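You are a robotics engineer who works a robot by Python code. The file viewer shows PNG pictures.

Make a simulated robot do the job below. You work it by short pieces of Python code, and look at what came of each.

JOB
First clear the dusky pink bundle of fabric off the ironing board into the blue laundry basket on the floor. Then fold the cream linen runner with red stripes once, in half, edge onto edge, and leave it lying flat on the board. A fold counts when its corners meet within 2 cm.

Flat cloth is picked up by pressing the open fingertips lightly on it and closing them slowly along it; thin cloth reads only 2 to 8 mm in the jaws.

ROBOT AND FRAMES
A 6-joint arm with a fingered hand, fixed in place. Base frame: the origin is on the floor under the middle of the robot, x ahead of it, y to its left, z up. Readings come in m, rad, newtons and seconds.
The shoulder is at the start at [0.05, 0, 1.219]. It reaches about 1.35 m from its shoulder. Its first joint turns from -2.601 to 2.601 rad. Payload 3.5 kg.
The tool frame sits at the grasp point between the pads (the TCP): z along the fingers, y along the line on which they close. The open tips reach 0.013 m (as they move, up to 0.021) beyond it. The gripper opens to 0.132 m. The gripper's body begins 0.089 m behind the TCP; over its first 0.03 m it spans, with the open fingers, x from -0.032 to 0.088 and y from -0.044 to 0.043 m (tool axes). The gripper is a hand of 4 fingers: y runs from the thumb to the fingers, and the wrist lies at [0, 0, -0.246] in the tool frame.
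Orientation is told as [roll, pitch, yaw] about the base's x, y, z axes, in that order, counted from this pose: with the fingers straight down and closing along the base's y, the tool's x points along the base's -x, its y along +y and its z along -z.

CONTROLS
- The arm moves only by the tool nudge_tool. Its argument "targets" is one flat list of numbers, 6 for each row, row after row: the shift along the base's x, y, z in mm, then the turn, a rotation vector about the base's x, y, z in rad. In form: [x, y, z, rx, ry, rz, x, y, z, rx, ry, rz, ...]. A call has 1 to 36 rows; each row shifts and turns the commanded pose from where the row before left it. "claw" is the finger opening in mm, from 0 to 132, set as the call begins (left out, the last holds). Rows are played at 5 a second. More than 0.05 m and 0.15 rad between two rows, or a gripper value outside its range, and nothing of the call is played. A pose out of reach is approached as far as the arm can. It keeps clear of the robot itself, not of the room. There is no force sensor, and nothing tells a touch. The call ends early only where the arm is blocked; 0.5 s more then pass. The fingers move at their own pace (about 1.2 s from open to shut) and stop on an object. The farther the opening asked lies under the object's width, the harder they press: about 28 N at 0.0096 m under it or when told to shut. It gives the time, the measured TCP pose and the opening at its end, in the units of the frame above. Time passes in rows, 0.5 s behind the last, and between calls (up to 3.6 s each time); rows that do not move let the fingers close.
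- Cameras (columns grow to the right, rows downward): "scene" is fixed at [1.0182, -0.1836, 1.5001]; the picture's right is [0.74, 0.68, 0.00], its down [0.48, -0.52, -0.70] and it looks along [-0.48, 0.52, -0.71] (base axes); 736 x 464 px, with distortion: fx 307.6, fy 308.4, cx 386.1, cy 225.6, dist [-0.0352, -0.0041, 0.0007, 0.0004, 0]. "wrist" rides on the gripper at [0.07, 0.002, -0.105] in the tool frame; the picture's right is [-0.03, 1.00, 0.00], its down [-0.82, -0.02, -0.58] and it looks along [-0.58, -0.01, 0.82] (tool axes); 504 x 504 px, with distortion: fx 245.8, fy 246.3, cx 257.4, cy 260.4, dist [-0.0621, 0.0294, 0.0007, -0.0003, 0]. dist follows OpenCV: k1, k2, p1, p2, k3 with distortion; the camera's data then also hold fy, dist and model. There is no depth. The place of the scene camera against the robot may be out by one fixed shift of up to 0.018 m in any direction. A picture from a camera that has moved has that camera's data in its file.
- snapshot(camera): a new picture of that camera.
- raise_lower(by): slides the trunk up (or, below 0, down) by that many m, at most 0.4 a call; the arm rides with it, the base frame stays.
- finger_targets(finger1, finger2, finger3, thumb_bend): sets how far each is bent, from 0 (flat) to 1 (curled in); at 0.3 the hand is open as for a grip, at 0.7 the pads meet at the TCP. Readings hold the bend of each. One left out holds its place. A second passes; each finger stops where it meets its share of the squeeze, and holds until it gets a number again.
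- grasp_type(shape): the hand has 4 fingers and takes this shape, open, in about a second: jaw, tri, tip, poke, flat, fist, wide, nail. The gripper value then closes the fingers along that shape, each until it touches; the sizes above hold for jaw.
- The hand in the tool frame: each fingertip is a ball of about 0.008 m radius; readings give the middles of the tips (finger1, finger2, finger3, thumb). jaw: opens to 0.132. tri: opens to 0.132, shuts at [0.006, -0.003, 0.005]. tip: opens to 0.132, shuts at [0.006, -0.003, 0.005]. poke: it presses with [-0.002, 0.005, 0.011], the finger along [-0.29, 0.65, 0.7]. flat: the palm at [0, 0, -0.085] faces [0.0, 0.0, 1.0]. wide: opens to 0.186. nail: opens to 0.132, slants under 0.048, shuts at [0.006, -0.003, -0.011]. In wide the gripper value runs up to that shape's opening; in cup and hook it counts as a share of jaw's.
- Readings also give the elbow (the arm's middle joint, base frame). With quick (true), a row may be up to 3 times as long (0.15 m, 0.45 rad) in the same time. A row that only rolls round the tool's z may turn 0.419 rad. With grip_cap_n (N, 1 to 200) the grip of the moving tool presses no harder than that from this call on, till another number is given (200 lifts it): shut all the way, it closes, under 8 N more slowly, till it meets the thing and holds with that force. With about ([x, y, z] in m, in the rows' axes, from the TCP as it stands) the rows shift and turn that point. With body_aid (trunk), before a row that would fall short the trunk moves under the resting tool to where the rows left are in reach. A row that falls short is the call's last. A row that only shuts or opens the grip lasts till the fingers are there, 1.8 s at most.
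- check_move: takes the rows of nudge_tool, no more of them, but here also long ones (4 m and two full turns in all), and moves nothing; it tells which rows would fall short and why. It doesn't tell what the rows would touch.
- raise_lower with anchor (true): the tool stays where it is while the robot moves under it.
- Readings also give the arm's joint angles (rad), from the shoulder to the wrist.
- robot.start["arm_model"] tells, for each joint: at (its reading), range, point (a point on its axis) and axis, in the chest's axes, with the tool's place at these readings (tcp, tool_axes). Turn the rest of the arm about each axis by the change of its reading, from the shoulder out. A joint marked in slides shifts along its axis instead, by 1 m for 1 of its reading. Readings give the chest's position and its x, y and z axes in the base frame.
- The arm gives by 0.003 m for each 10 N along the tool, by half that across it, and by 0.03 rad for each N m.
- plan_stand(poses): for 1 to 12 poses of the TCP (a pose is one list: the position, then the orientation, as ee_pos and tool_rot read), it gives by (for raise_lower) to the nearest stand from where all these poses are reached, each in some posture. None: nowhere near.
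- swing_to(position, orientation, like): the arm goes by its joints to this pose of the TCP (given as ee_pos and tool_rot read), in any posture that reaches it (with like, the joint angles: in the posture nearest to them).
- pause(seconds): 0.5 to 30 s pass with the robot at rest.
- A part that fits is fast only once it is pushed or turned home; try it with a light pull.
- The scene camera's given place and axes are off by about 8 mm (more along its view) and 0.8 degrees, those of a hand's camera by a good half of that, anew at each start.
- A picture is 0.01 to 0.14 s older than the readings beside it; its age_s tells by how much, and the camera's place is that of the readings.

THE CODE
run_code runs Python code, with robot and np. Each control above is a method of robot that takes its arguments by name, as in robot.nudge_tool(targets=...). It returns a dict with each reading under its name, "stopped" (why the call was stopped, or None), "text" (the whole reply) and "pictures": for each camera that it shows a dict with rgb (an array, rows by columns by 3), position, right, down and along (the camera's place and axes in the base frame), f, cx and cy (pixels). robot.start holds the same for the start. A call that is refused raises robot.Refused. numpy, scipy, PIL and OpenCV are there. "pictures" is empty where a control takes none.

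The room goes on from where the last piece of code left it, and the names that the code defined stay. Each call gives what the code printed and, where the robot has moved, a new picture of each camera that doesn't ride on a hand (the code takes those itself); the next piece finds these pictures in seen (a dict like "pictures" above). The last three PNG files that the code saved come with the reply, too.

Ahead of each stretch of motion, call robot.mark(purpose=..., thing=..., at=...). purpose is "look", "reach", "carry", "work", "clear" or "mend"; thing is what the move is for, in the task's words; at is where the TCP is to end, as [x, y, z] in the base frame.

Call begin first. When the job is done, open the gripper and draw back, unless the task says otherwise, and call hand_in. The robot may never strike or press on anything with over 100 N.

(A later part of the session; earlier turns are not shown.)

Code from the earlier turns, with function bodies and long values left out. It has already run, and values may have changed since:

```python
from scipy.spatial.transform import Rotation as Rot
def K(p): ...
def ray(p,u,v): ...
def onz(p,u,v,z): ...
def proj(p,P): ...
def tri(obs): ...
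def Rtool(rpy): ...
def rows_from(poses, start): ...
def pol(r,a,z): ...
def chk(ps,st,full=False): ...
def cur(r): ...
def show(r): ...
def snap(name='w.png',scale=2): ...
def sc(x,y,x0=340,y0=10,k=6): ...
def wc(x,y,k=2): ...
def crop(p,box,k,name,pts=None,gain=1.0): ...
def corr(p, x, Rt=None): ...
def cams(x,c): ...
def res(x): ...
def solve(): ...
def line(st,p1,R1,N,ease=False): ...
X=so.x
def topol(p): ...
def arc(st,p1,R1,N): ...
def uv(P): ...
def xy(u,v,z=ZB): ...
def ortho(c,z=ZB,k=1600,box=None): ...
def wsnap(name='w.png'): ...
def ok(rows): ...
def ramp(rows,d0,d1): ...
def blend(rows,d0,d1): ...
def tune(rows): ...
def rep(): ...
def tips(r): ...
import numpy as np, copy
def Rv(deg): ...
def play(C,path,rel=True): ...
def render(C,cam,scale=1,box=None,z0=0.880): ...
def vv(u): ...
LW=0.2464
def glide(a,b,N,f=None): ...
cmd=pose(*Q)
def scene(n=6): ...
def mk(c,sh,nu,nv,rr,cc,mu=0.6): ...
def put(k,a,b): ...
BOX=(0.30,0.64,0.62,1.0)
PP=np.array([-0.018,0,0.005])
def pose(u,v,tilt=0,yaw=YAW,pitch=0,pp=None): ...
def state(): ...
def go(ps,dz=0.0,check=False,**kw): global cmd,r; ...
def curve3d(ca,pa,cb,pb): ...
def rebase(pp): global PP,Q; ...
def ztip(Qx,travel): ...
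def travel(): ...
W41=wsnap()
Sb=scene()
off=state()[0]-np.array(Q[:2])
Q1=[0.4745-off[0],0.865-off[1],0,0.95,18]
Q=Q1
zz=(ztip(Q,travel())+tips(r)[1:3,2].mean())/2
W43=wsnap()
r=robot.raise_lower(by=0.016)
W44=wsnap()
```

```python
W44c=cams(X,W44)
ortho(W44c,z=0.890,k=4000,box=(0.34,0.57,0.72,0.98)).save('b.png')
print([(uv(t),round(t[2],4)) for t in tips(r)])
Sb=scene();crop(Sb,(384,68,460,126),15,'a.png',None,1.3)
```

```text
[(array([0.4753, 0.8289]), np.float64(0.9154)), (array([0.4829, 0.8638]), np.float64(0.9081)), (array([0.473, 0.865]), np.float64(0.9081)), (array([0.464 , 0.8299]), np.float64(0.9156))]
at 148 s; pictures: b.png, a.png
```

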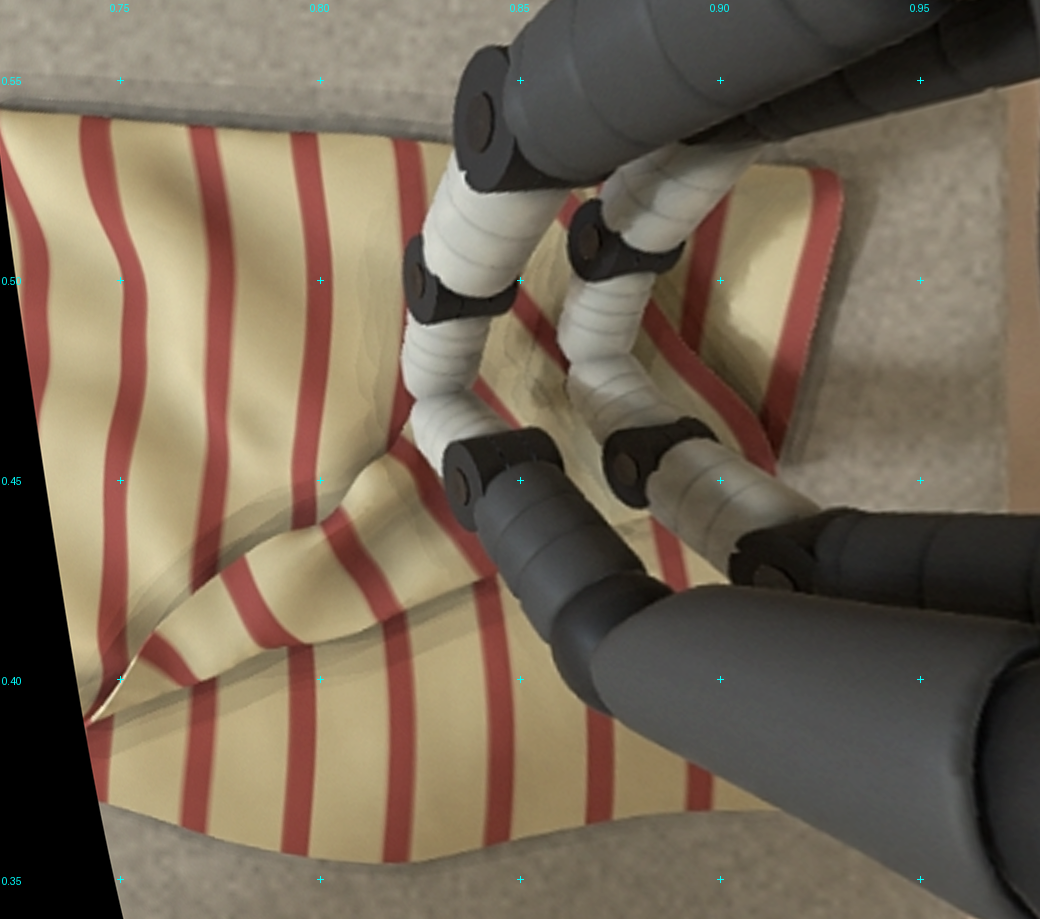

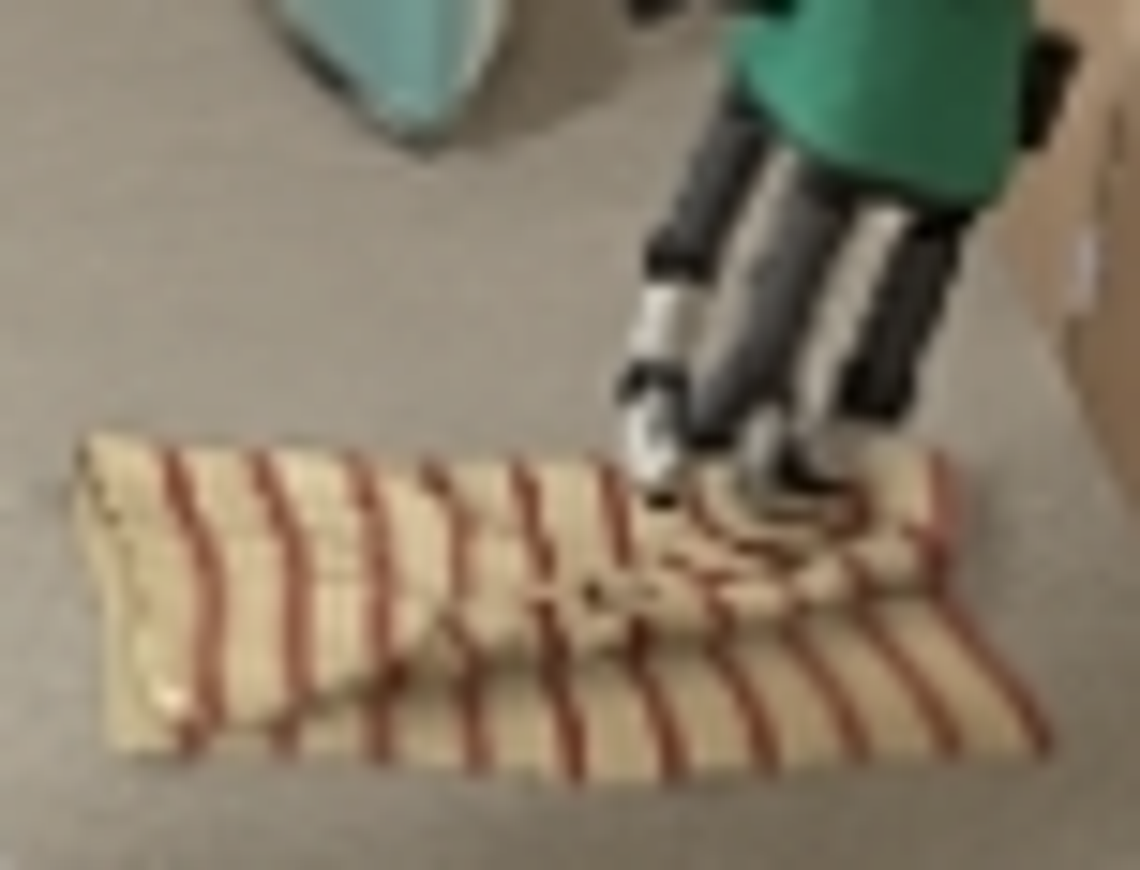

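```python
robot.mark(purpose='mend',thing='right corner of the cream linen runner',at=[float(x) for x in xy(0.525,0.835,0.915)])
rebase(np.array([-0.018,-0.038,0.005]))
off=np.array([0.002,0.001])
Q1=[0.461-off[0],0.874-off[1],20,0.95,18]
go(glide(Q,Q1,4),claw=60,grip_cap_n=200);Q=Q1
zz=(ztip(Q,travel())+tips(r)[2,2])/2;print(ztip(Q,travel()),tips(r)[2,2])
r=robot.raise_lower(by=float(0.8905-zz));print([(uv(t),round(t[2],4)) for t in tips(r)],travel())
W45=wsnap('a.png')
Q1=[Q[0]+0.029,Q[1]-0.013]+Q[2:]
go(glide(Q,Q1,4));Q=Q1;print([(uv(t),round(t[2],4)) for t in tips(r)])
W46=wsnap()
ortho(cams(X,W46),z=0.892,k=4000,box=(0.36,0.59,0.72,0.98)).save('b.png')
```

```text
time: 149.1
   ee_pos: [0.2562, 0.9503, 0.93]
   tool_rot: [0.365, 0.297, 1.06]
   grip_width: 0.0594
   bend: [0.52, 0.52, 0.52, 0.52]
   fingertips: [[0.018, 0.0383, 0.0059], [-0.0181, 0.0385, 0.0054], [-0.0178, -0.0376, 0.0067], [0.0189, -0.038, 0.0059]]
   joint angles: [-1.255, 0.0, 0.262, 0.276, 0.422, -1.77, -1.278]
   trunk travel left (down, up): [-0.816, 0.154]
   chest position: [-0.0003, 0.0007, 1.1505]
   uv [0.4908 0.8531] tcp-chest -0.2205
0.9079999980613509 0.9059724678386442
[(array([0.5243, 0.8284]), np.float64(0.9262)), (array([0.5336, 0.8618]), np.float64(0.9163)), (array([0.4619, 0.8736]), np.float64(0.8909)), (array([0.4532, 0.8393]), np.float64(0.9006))] 0.799
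   time: 151.2
   ee_pos: [0.2276, 0.9614, 0.9141]
   tool_rot: [0.363, 0.294, 1.057]
   grip_width: 0.0593
   bend: [0.52, 0.52, 0.52, 0.52]
   fingertips: [[0.018, 0.0383, 0.0059], [-0.0181, 0.0385, 0.0054], [-0.0178, -0.0385, 0.0047], [0.0189, -0.038, 0.0059]]
   joint angles: [-1.286, 0.0, 0.262, 0.276, 0.426, -1.758, -1.248]
   trunk travel left (down, up): [-0.799, 0.171]
   chest position: [-0.0002, -0.0016, 1.1339]
   uv [0.5189 0.8407] tcp-chest -0.2198
[(array([0.5514, 0.8162]), np.float64(0.9271)), (array([0.5607, 0.8497]), np.float64(0.9171)), (array([0.489 , 0.8613]), np.float64(0.8917)), (array([0.4803, 0.827 ]), np.float64(0.9014))]
at 151 s; pictures: scene, a.png, w.png, b.png
```

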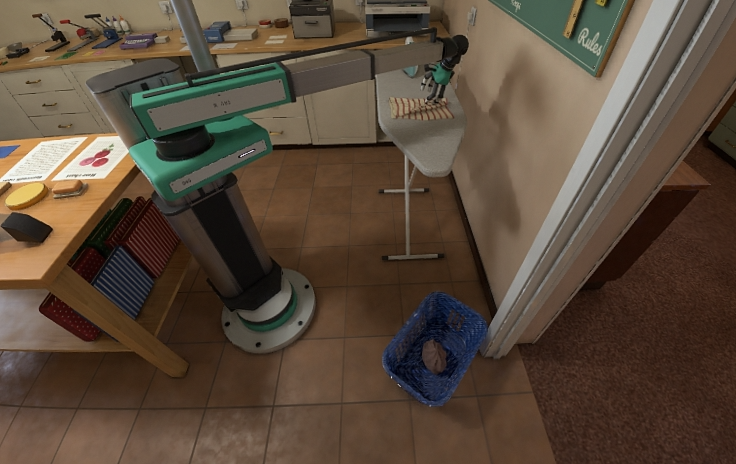

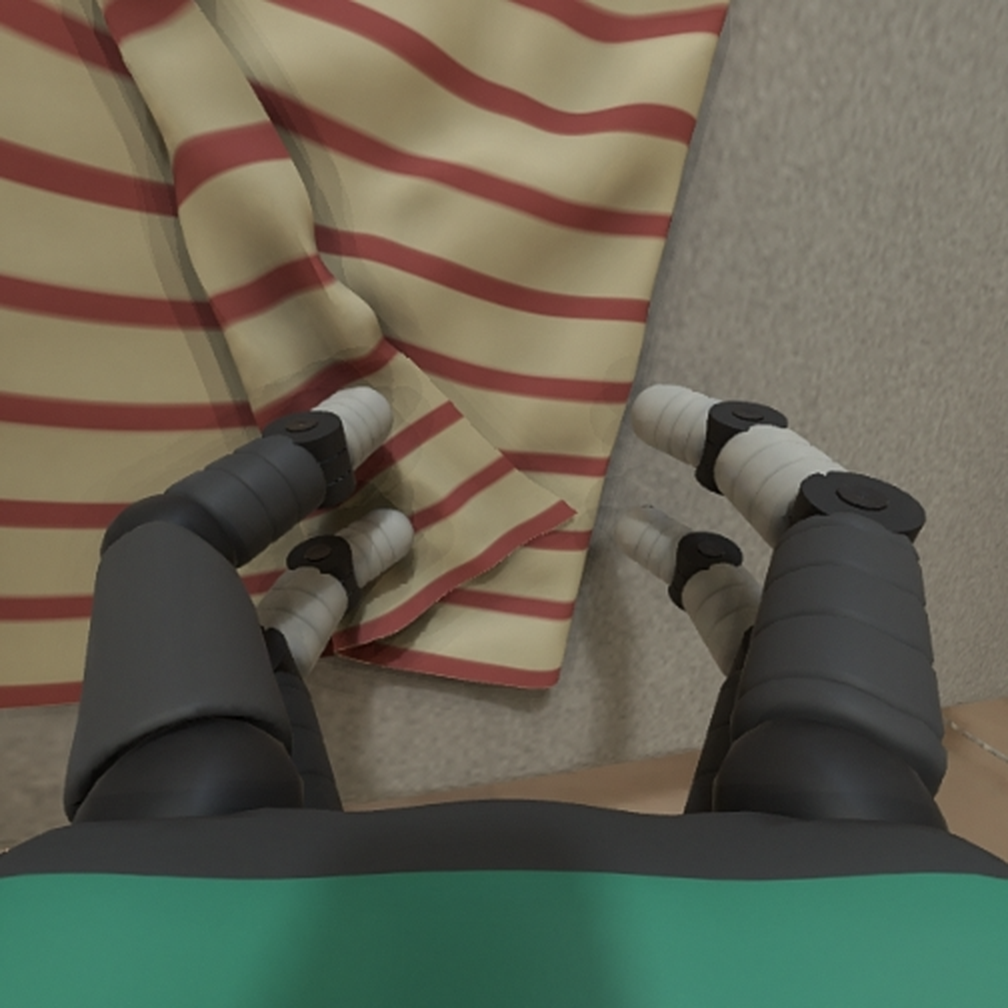

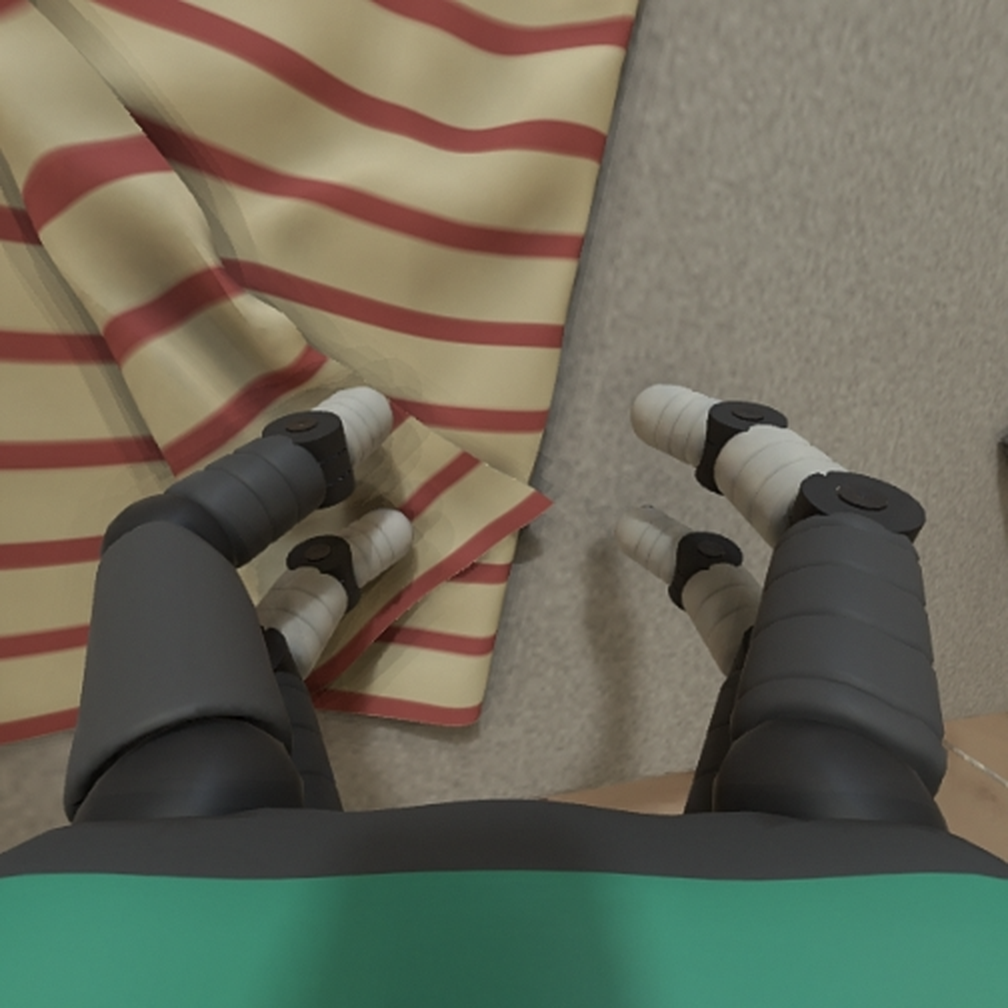

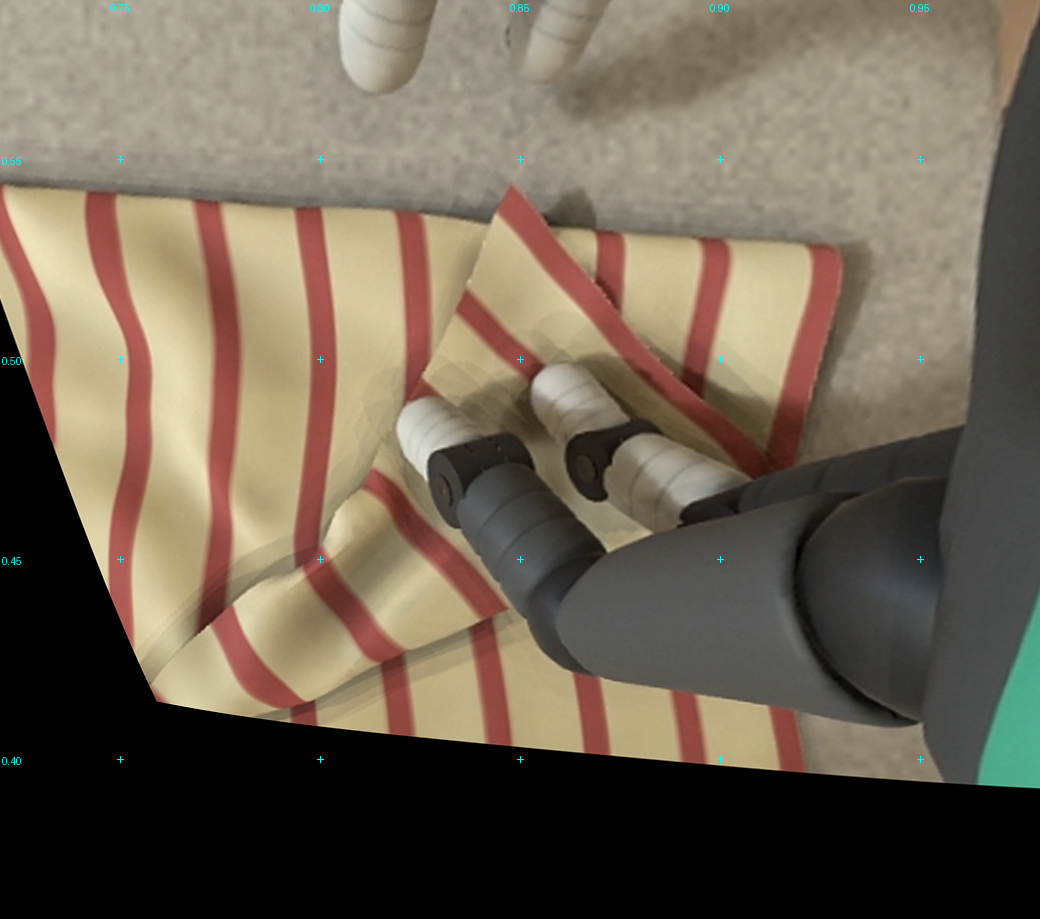

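```python
print(Q,PP,travel())
W47=wsnap('w47.png')
Sb=scene()
crop(Sb,(384,68,460,126),15,'a.png',None,1.3)
```

```text
[np.float64(0.48800000000000004), np.float64(0.86), 20, 0.95, 18] [-0.018 -0.038  0.005] 0.799
at 151 s; pictures: w47.png, a.png
```

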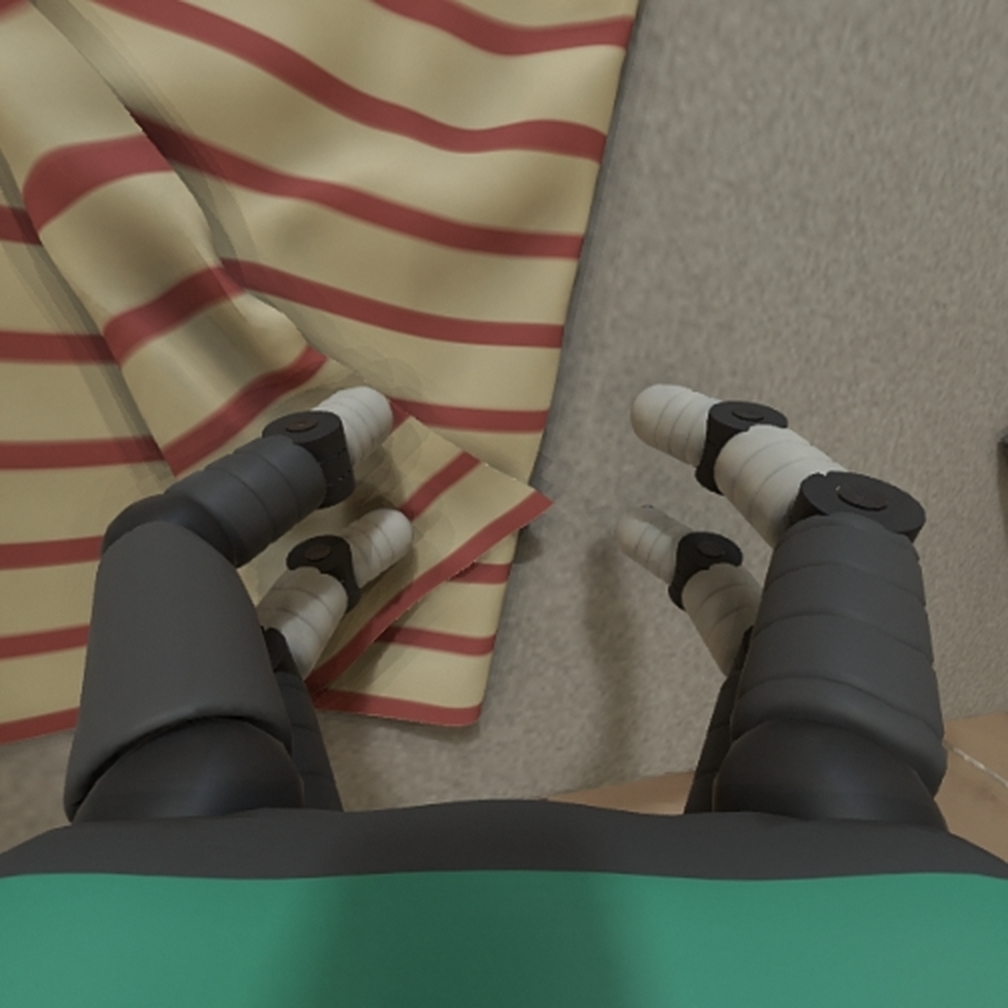

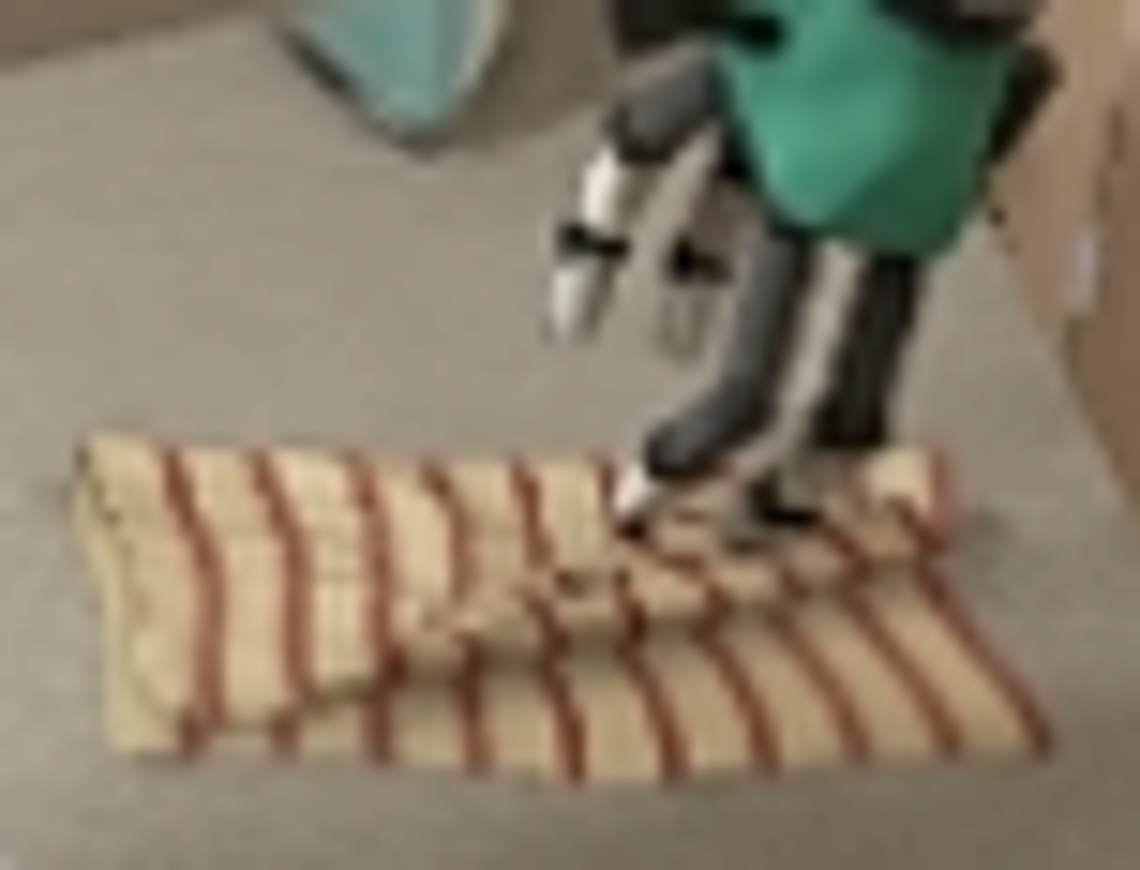

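```python
c47=cams(X,W47)
ortho(c47,0.886,2400,(0.30,0.64,0.62,1.0)).save('o.png')
print(tips(r)); print([ (np.round(uv(t),4),round(t[2],4)) for t in tips(r)])
print(r['text'])
print(c47['position'],uv(c47['position']))
for z in (0.886,0.892,0.898): print(z,uv(onz(c47,*wc(552,503),z)))
```

```text
[[0.1873 0.9671 0.9271]
 [0.2043 0.9973 0.9171]
 [0.2633 0.9548 0.8917]
 [0.2451 0.9244 0.9014]]
[(array([0.5514, 0.8162]), np.float64(0.9271)), (array([0.5607, 0.8497]), np.float64(0.9171)), (array([0.489 , 0.8613]), np.float64(0.8917)), (array([0.4803, 0.827 ]), np.float64(0.9014))]
time: 151.2
ee_pos: [0.2276, 0.9614, 0.9141]
tool_rot: [0.363, 0.294, 1.057]
grip_width: 0.0593
shape: wide
bend: [0.52, 0.52, 0.52, 0.52]
fingertips: [[0.018, 0.0383, 0.0059], [-0.0181, 0.0385, 0.0054], [-0.0178, -0.0385, 0.0047], [0.0189, -0.038, 0.0059]]
joint angles: [-1.286, 0.0, 0.262, 0.276, 0.426, -1.758, -1.248]
elbow: [0.308, 0.8829, 1.133]
joints allow a turn about the tool's z of: [4.189, -1.745]
trunk travel left (down, up): [-0.799, 0.171]
chest position: [-0.0002, -0.0016, 1.1339]
chest axes: [[1.0, 0.0, -0.0001], [0.0, 1.0, 0.0], [0.0001, 0.0, 1.0]]
[0.2414 0.9127 1.0336] [0.4747 0.816 ]
0.886 [0.5465 0.8494]
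0.892 [0.5435 0.848 ]
0.898 [0.5406 0.8466]
at 151 s; pictures: o.png
```

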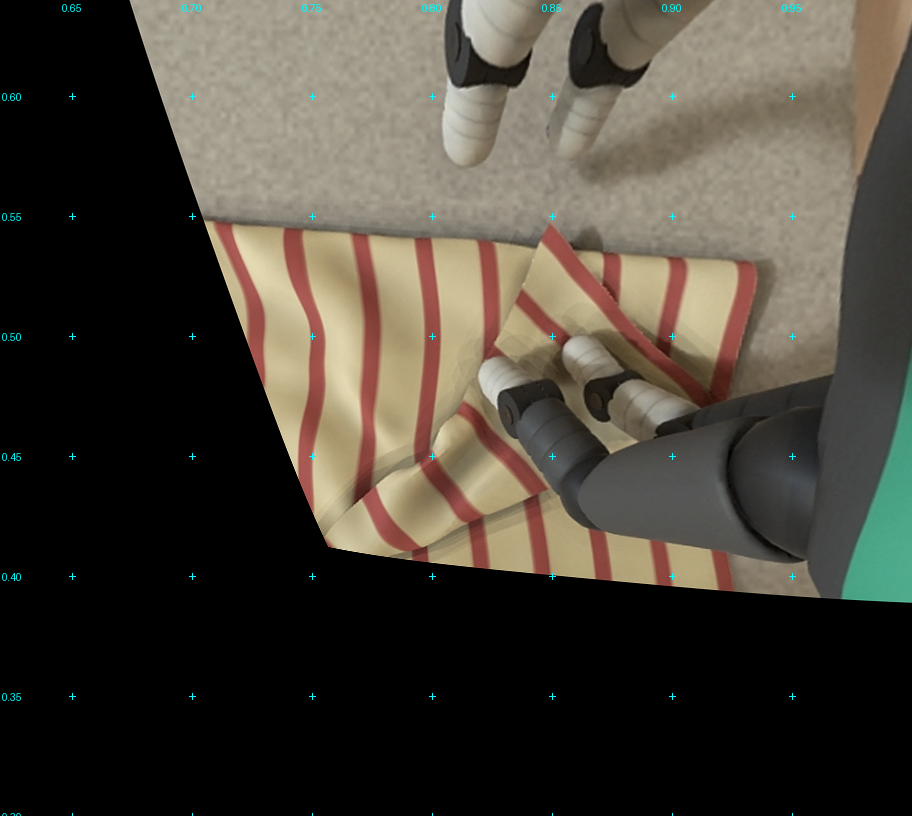

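```python
Q1=[0.501,0.8575,20,0.95,18]
robot.mark(purpose='work',thing='cream linen runner (right top corner)',at=[float(a) for a in (pose(*Q1)[0][0],pose(*Q1)[0][1],r['ee_pos'][2])])
go(glide(Q,Q1,5));Q=Q1
print(state())
W48=wsnap('w48.png');c48=cams(X,W48)
ortho(c48,0.886,2400,(0.38,0.62,0.70,1.0)).save('o.png')
```

```text
time: 152.5
   ee_pos: [0.2159, 0.97, 0.9135]
   tool_rot: [0.363, 0.294, 1.057]
   grip_width: 0.0593
   bend: [0.52, 0.52, 0.52, 0.52]
   fingertips: [[0.018, 0.0383, 0.0059], [-0.0181, 0.0385, 0.0054], [-0.0178, -0.0385, 0.0047], [0.0189, -0.038, 0.0059]]
   joint angles: [-1.299, 0.0, 0.265, 0.278, 0.429, -1.752, -1.236]
   trunk travel left (down, up): [-0.799, 0.171]
   chest position: [-0.0003, -0.0016, 1.1339]
   uv [0.5332 0.8385] tcp-chest -0.2204
(array([0.5039, 0.8591]), np.float64(0.8908961883330079))
at 153 s; pictures: scene, w48.png, o.png
```

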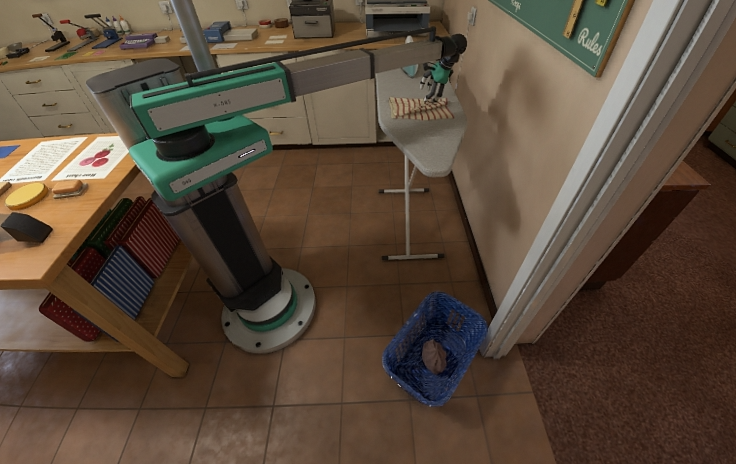

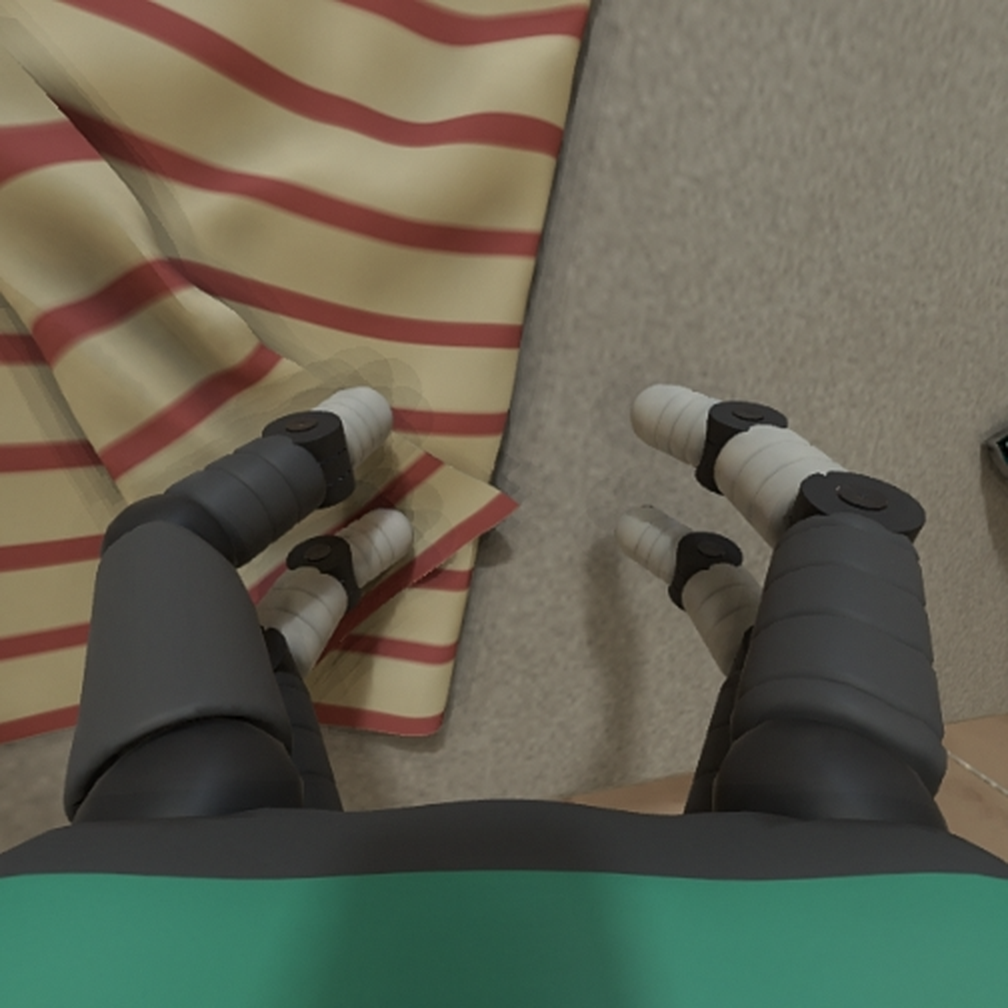

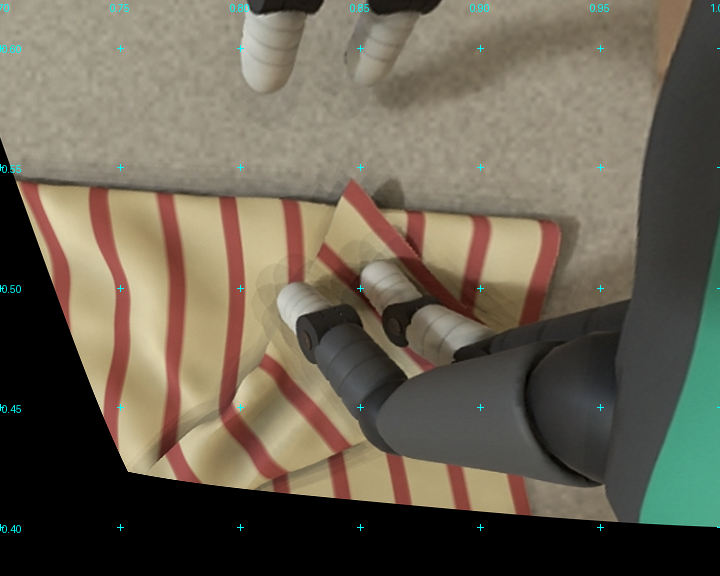

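```python
half=0.028
F2=np.array([-0.018,half,0.005])
Qp=[0.562,0.845,-25,0.95,18]
Pp,Rp=pose(*Qp,pp=F2)
robot.mark(purpose='reach',thing='cream linen runner (right top corner)',at=[float(Pp[0]),float(Pp[1]),0.90])
r=robot.raise_lower(by=0.016)
W49=wsnap('w49.png')
rebase(F2)
ps=glide(Q,Qp,9)
# lowest far fingertip along the way
T=travel()
for P_,R_ in ps:
    print([round(T+0.0885+LW+(P_+R_@np.array([-0.018,s,0.005]))[2],4) for s in (-0.038,-0.028,0.028,0.038)],np.round(uv(P_+R_@F2),3))
```

```text
[np.float64(0.9047), np.float64(0.9075), np.float64(0.9237), np.float64(0.9265)] [0.562 0.847]
[np.float64(0.9027), np.float64(0.9048), np.float64(0.9166), np.float64(0.9187)] [0.562 0.847]
[np.float64(0.9025), np.float64(0.9036), np.float64(0.9101), np.float64(0.9113)] [0.562 0.847]
[np.float64(0.9048), np.float64(0.905), np.float64(0.9056), np.float64(0.9057)] [0.562 0.846]
[np.float64(0.9101), np.float64(0.9092), np.float64(0.9037), np.float64(0.9027)] [0.562 0.846]
[np.float64(0.918), np.float64(0.916), np.float64(0.9046), np.float64(0.9026)] [0.562 0.846]
[np.float64(0.9273), np.float64(0.9244), np.float64(0.9079), np.float64(0.9049)] [0.562 0.845]
[np.float64(0.9367), np.float64(0.933), np.float64(0.9123), np.float64(0.9086)] [0.562 0.845]
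[np.float64(0.9442), np.float64(0.94), np.float64(0.9163), np.float64(0.9121)] [0.562 0.845]
at 153 s; pictures: scene, w49.png
```

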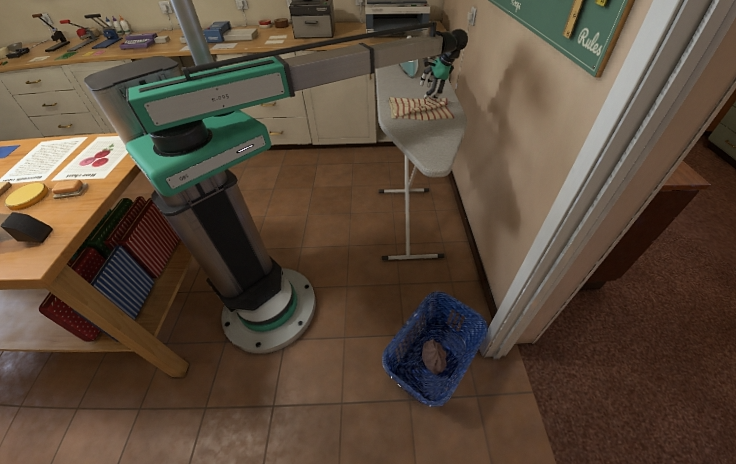

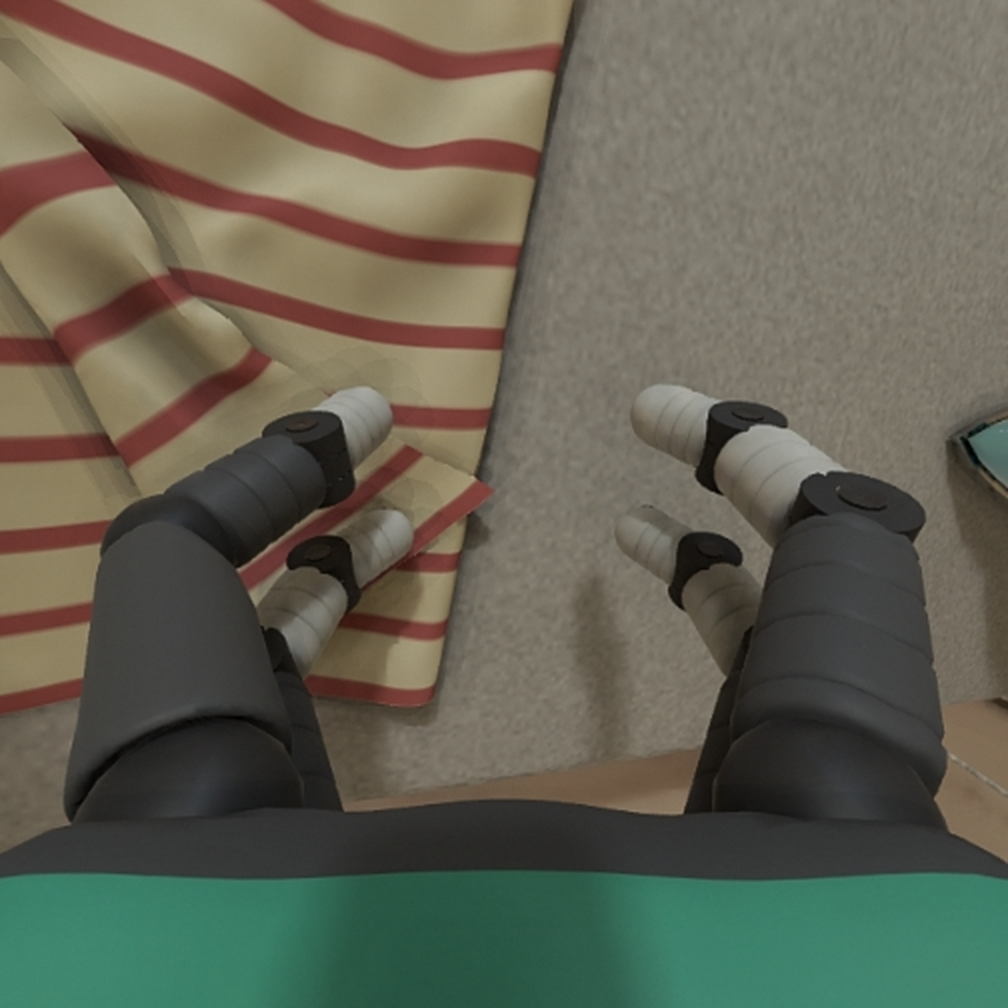

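```python
go(ps,claw=40);Q=Qp
print(state())
W50=wsnap('w50.png');c50=cams(X,W50);c49=cams(X,W49)
crop(W49,(200,205,290,295),10,'b.png',None,1.3)
pp=proj(c50,xy(0.542,0.848,0.893))[0];print(pp)
x0,y0=int(pp[0])-45,int(pp[1])-45;print(x0,y0)
crop(W50,(x0,y0,x0+90,y0+90),10,'c.png',None,1.3)
```

```text
time: 155.4
   ee_pos: [0.2088, 0.972, 0.9312]
   tool_rot: [-0.389, 0.278, 0.835]
   grip_width: 0.0389
   bend: [0.58, 0.58, 0.58, 0.58]
   fingertips: [[0.0184, 0.0277, 0.0053], [-0.0183, 0.0278, 0.0055], [-0.018, -0.0281, 0.0047], [0.0187, -0.0279, 0.0054]]
   joint angles: [-1.45, 0.0, 0.298, 0.311, -0.183, -2.011, -1.052]
   out of reach, approached as far as the arm can: row 9 (row 9: joint 2, 5 at its end (1 is at the shoulder); short by 0.007 m and 0.07 rad)
   trunk travel left (down, up): [-0.815, 0.155]
   chest position: [-0.0001, -0.0004, 1.1499]
   uv [0.5397 0.8349] tcp-chest -0.2187
(array([0.5643, 0.8469]), np.float64(0.9115997338938255))
[277.1649 250.5476]
232 205
at 155 s; pictures: scene, w50.png, b.png, c.png
```

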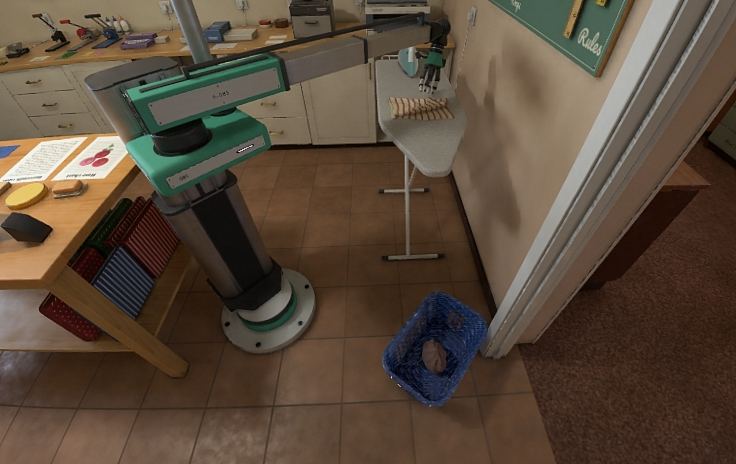

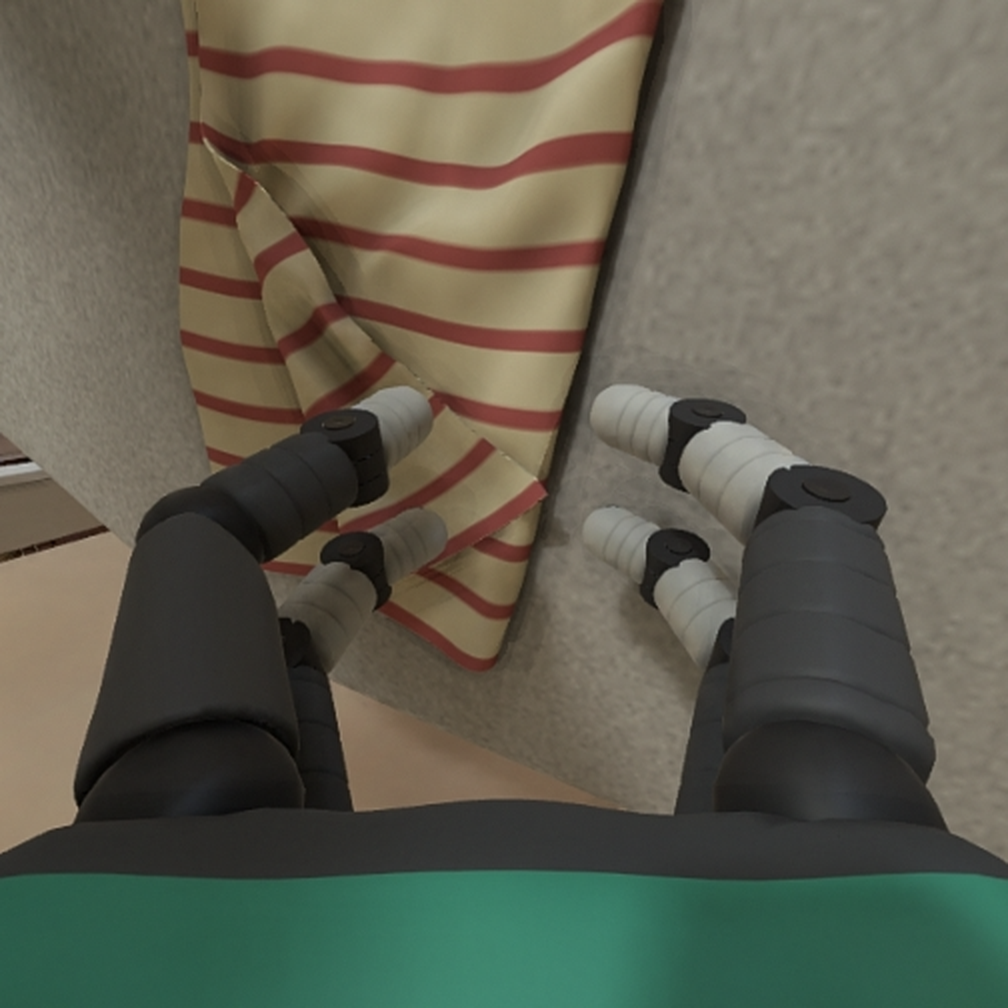

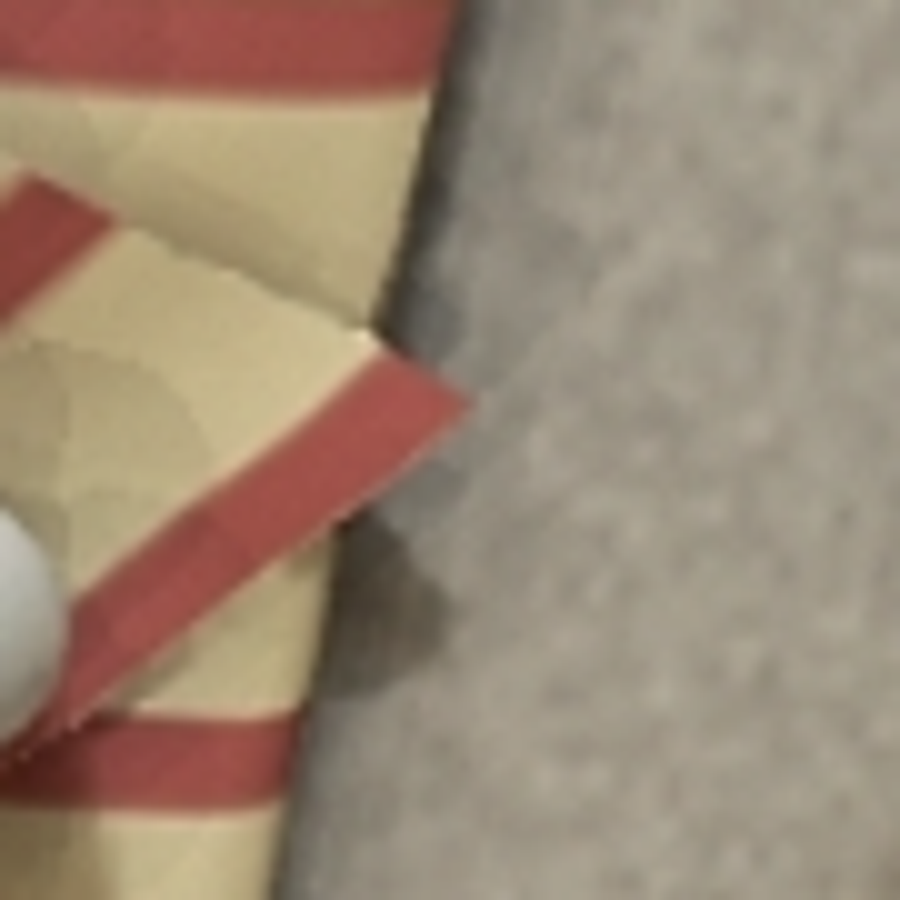

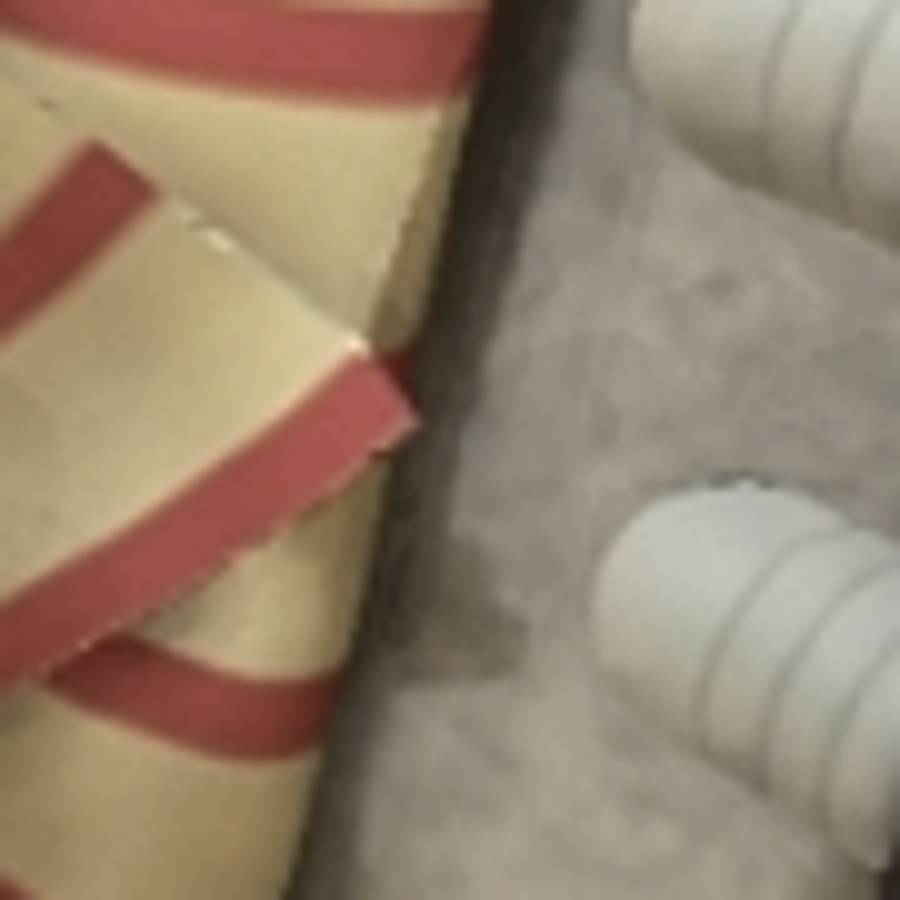

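```python
a49=sc(478,402,200,205,10);a50=sc(420,422,232,205,10)
Pt,res=tri([(c49,*a49),(c50,*a50)]);print('tip',uv(Pt),Pt[2],res)
Pk,res=tri([(c49,*sc(30,172,200,205,10)),(c50,*sc(97,137,232,205,10))]);print('stripe2 hem',uv(Pk),Pk[2],res)
Pk,res=tri([(c49,*sc(385,348,200,205,10)),(c50,*sc(362,348,232,205,10))]);print('stripe1 hem',uv(Pk),Pk[2],res)
for z in (0.882,0.885,0.888,0.891):
    print(z,'fold',uv(onz(c49,*sc(335,540,200,205,10),z)),uv(onz(c49,*sc(372,320,200,205,10),z)),uv(onz(c50,*sc(385,480,232,205,10),z)),uv(onz(c50,*sc(420,340,232,205,10),z)))
print([(np.round(uv(t),4),round(t[2],4)) for t in tips(r)])
print(robot.check_move(targets=[0]*6)['text'])
print(robot.start['arm_model'])
```

```text
tip [0.5395 0.8456] 0.8946605140703837 [array([-0. , -0.2]), array([-0. ,  0.2])]
stripe2 hem [0.5095 0.834 ] 0.8856656256974782 [array([-0.1, -0.5]), array([-0. ,  0.5])]
stripe1 hem [0.5335 0.8429] 0.8910385708689007 [array([-0.1, -0.5]), array([-0. ,  0.5])]
0.882 fold [0.5344 0.8593] [0.5351 0.8429] [0.5341 0.8548] [0.535  0.8437]
0.885 fold [0.5335 0.8585] [0.5342 0.8424] [0.535  0.8537] [0.5358 0.8428]
0.888 fold [0.5327 0.8577] [0.5334 0.8419] [0.5358 0.8526] [0.5366 0.8419]
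0.891 fold [0.5318 0.8569] [0.5325 0.8414] [0.5367 0.8515] [0.5375 0.841 ]
[(array([0.5622, 0.8119]), np.float64(0.9214)), (array([0.5639, 0.8471]), np.float64(0.9111)), (array([0.5129, 0.8553]), np.float64(0.9323)), (array([0.511 , 0.8199]), np.float64(0.9417))]
every row is in reach
fingertips at the last pose, as now bent (base frame): [[0.176, 0.972, 0.921], [0.199, 0.998, 0.911], [0.242, 0.967, 0.932], [0.218, 0.941, 0.942]]
{'at': [-0.17261, 0.0, 0.19286, 0.24243, 0.0, -1.5708, -1.39818], 'range': [[-2.56563, 2.56563], [0.0, 0.0], [0.0, 0.31416], [0.0, 0.31416], [-2.86234, 2.86234], [-2.00713, 2.00713], [-3.00197, 3.00197]], 'point': [[0.05, 0.0, -0.11], [0.05, 0.0, 0.0], [0.5947, 0.095, 0.0], [0.8532, 0.14, 0.0], [0.8532, 0.14, 0.0], [0.9517, 0.1572, 0.0], [0.9517, 0.1572, -0.065]], 'axis': [[0.0, 0.0, -1.0], [0.0, 0.0, 0.0], [0.9852, 0.1717, 0.0], [0.9852, 0.1717, 0.0], [0.9852, 0.1717, 0.0], [0.1717, -0.9851, 0.0], [0.0, 0.0, -1.0]], 'slides': [False, False, True, True, False, False, False], 'tcp': [0.9517, 0.1572, -0.2464], 'tool_axes': [[-1.0, 0.0, 0.0], [0.0, 1.0, 0.0], [0.0, 0.0, -1.0]]}
at 155 s; pictures: scene
```

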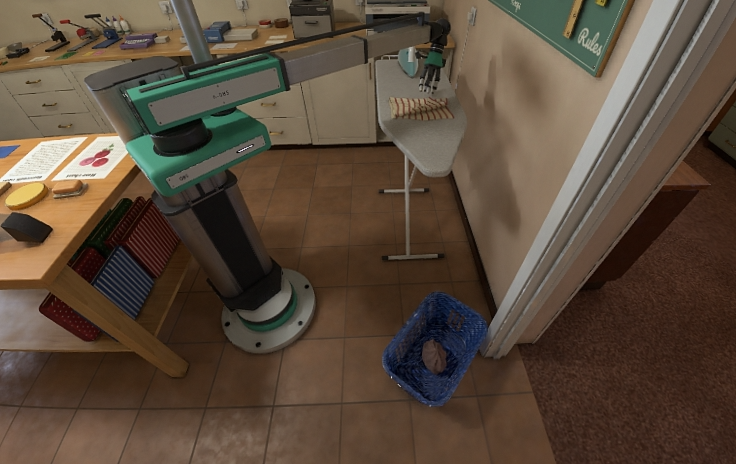

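```python
from scipy.optimize import least_squares
def refit():
    global cmd,Q
    Pm,Rm=cur(r)
    s=least_squares(lambda a:Rot.from_matrix(pose(0,0,*a)[1]@Rm.T).as_rotvec(),Q[2:]).x
    q=uv(Pm+Rm@PP);Q=[float(q[0]),float(q[1])]+[float(a) for a in s];cmd=pose(*Q)
refit();print(Q,ztip(Q,travel()))
Q[0]-=0.0015;Q[1]-=0.001;cmd=pose(*Q)
Q1=[0.555,0.8425,-13,0.95,15]
for q in (Q1,[0.5435,0.8445,-13,0.95,15],[0.5415,0.845,-20,0.95,15]): print(ztip(q,travel()))
print(robot.check_move(targets=rows_from(glide(Q,Q1,3)+glide(Q1,[0.5415,0.845,-20,0.95,15],4),cmd))['text'])
```

```text
[0.5642914757122823, 0.8468618405978037, -21.389247164170566, 0.9470154957958341, 17.141523257722973] 0.9110620235112423
0.9024520915643088
0.9024520915643088
0.9077565642271921
every row is in reach
fingertips at the last pose, as now bent (base frame): [[0.191, 0.956, 0.917], [0.214, 0.982, 0.908], [0.256, 0.952, 0.927], [0.233, 0.925, 0.936]]
at 155 s; pictures: scene
```

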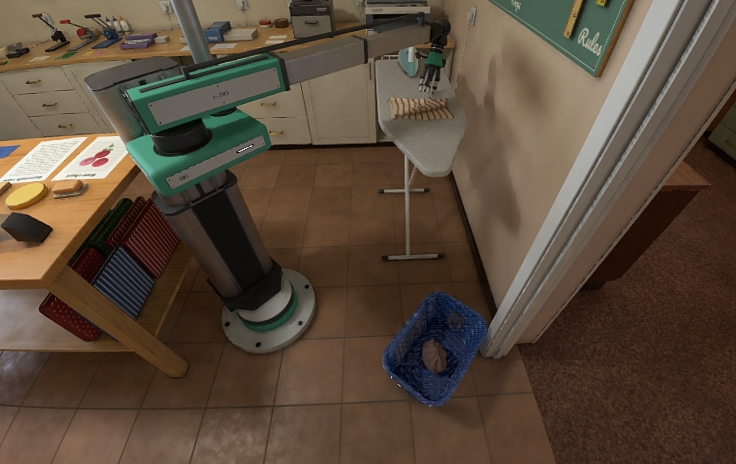

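```python
go(glide(Q,Q1,3));Q=Q1
print(state())
r=robot.raise_lower(by=float(round(0.8877-ztip(Q,travel()),4)));rep()
print(state(),[(np.round(uv(t),4),round(t[2],4)) for t in tips(r)])
W51=wsnap('w51.png');c51=cams(X,W51)
pp=proj(c51,Pt)[0];print(pp)
crop(W51,(225,215,345,315),8,'c.png',[pp,proj(c51,tips(r)[1])[0]],1.3)
```

```text
time: 156.3
   ee_pos: [0.213, 0.9626, 0.9184]
   tool_rot: [-0.236, 0.25, 0.886]
   grip_width: 0.0389
   bend: [0.58, 0.58, 0.58, 0.58]
   fingertips: [[0.0184, 0.0277, 0.0053], [-0.0183, 0.0278, 0.0055], [-0.018, -0.0281, 0.0047], [0.0187, -0.0279, 0.0054]]
   joint angles: [-1.422, 0.0, 0.281, 0.295, -0.082, -1.902, -1.079]
   trunk travel left (down, up): [-0.815, 0.155]
   chest position: [-0.0002, -0.0005, 1.1501]
   uv [0.53   0.8313] tcp-chest -0.2317
(array([0.5574, 0.8432]), np.float64(0.9028931473645432))
   time: 157.2
   ee_pos: [0.2135, 0.9633, 0.9037]
   tool_rot: [-0.232, 0.247, 0.887]
   grip_width: 0.0387
   bend: [0.58, 0.59, 0.58, 0.58]
   fingertips: [[0.0184, 0.0277, 0.0053], [-0.0182, 0.0268, 0.0047], [-0.018, -0.0281, 0.0047], [0.0187, -0.0279, 0.0054]]
   joint angles: [-1.422, 0.0, 0.281, 0.295, -0.08, -1.899, -1.08]
   trunk travel left (down, up): [-0.801, 0.169]
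   chest position: [0.0003, -0.0008, 1.1351]
   uv [0.5302 0.8321] tcp-chest -0.2314
(array([0.5576, 0.8441]), np.float64(0.8883382153910012)) [(array([0.5537, 0.809 ]), np.float64(0.897)), (array([0.5566, 0.8445]), np.float64(0.8888)), (array([0.5037, 0.8528]), np.float64(0.9011)), (array([0.5001, 0.8172]), np.float64(0.9094))]
[271.027 265.907]
at 157 s; pictures: scene, w51.png, c.png
```

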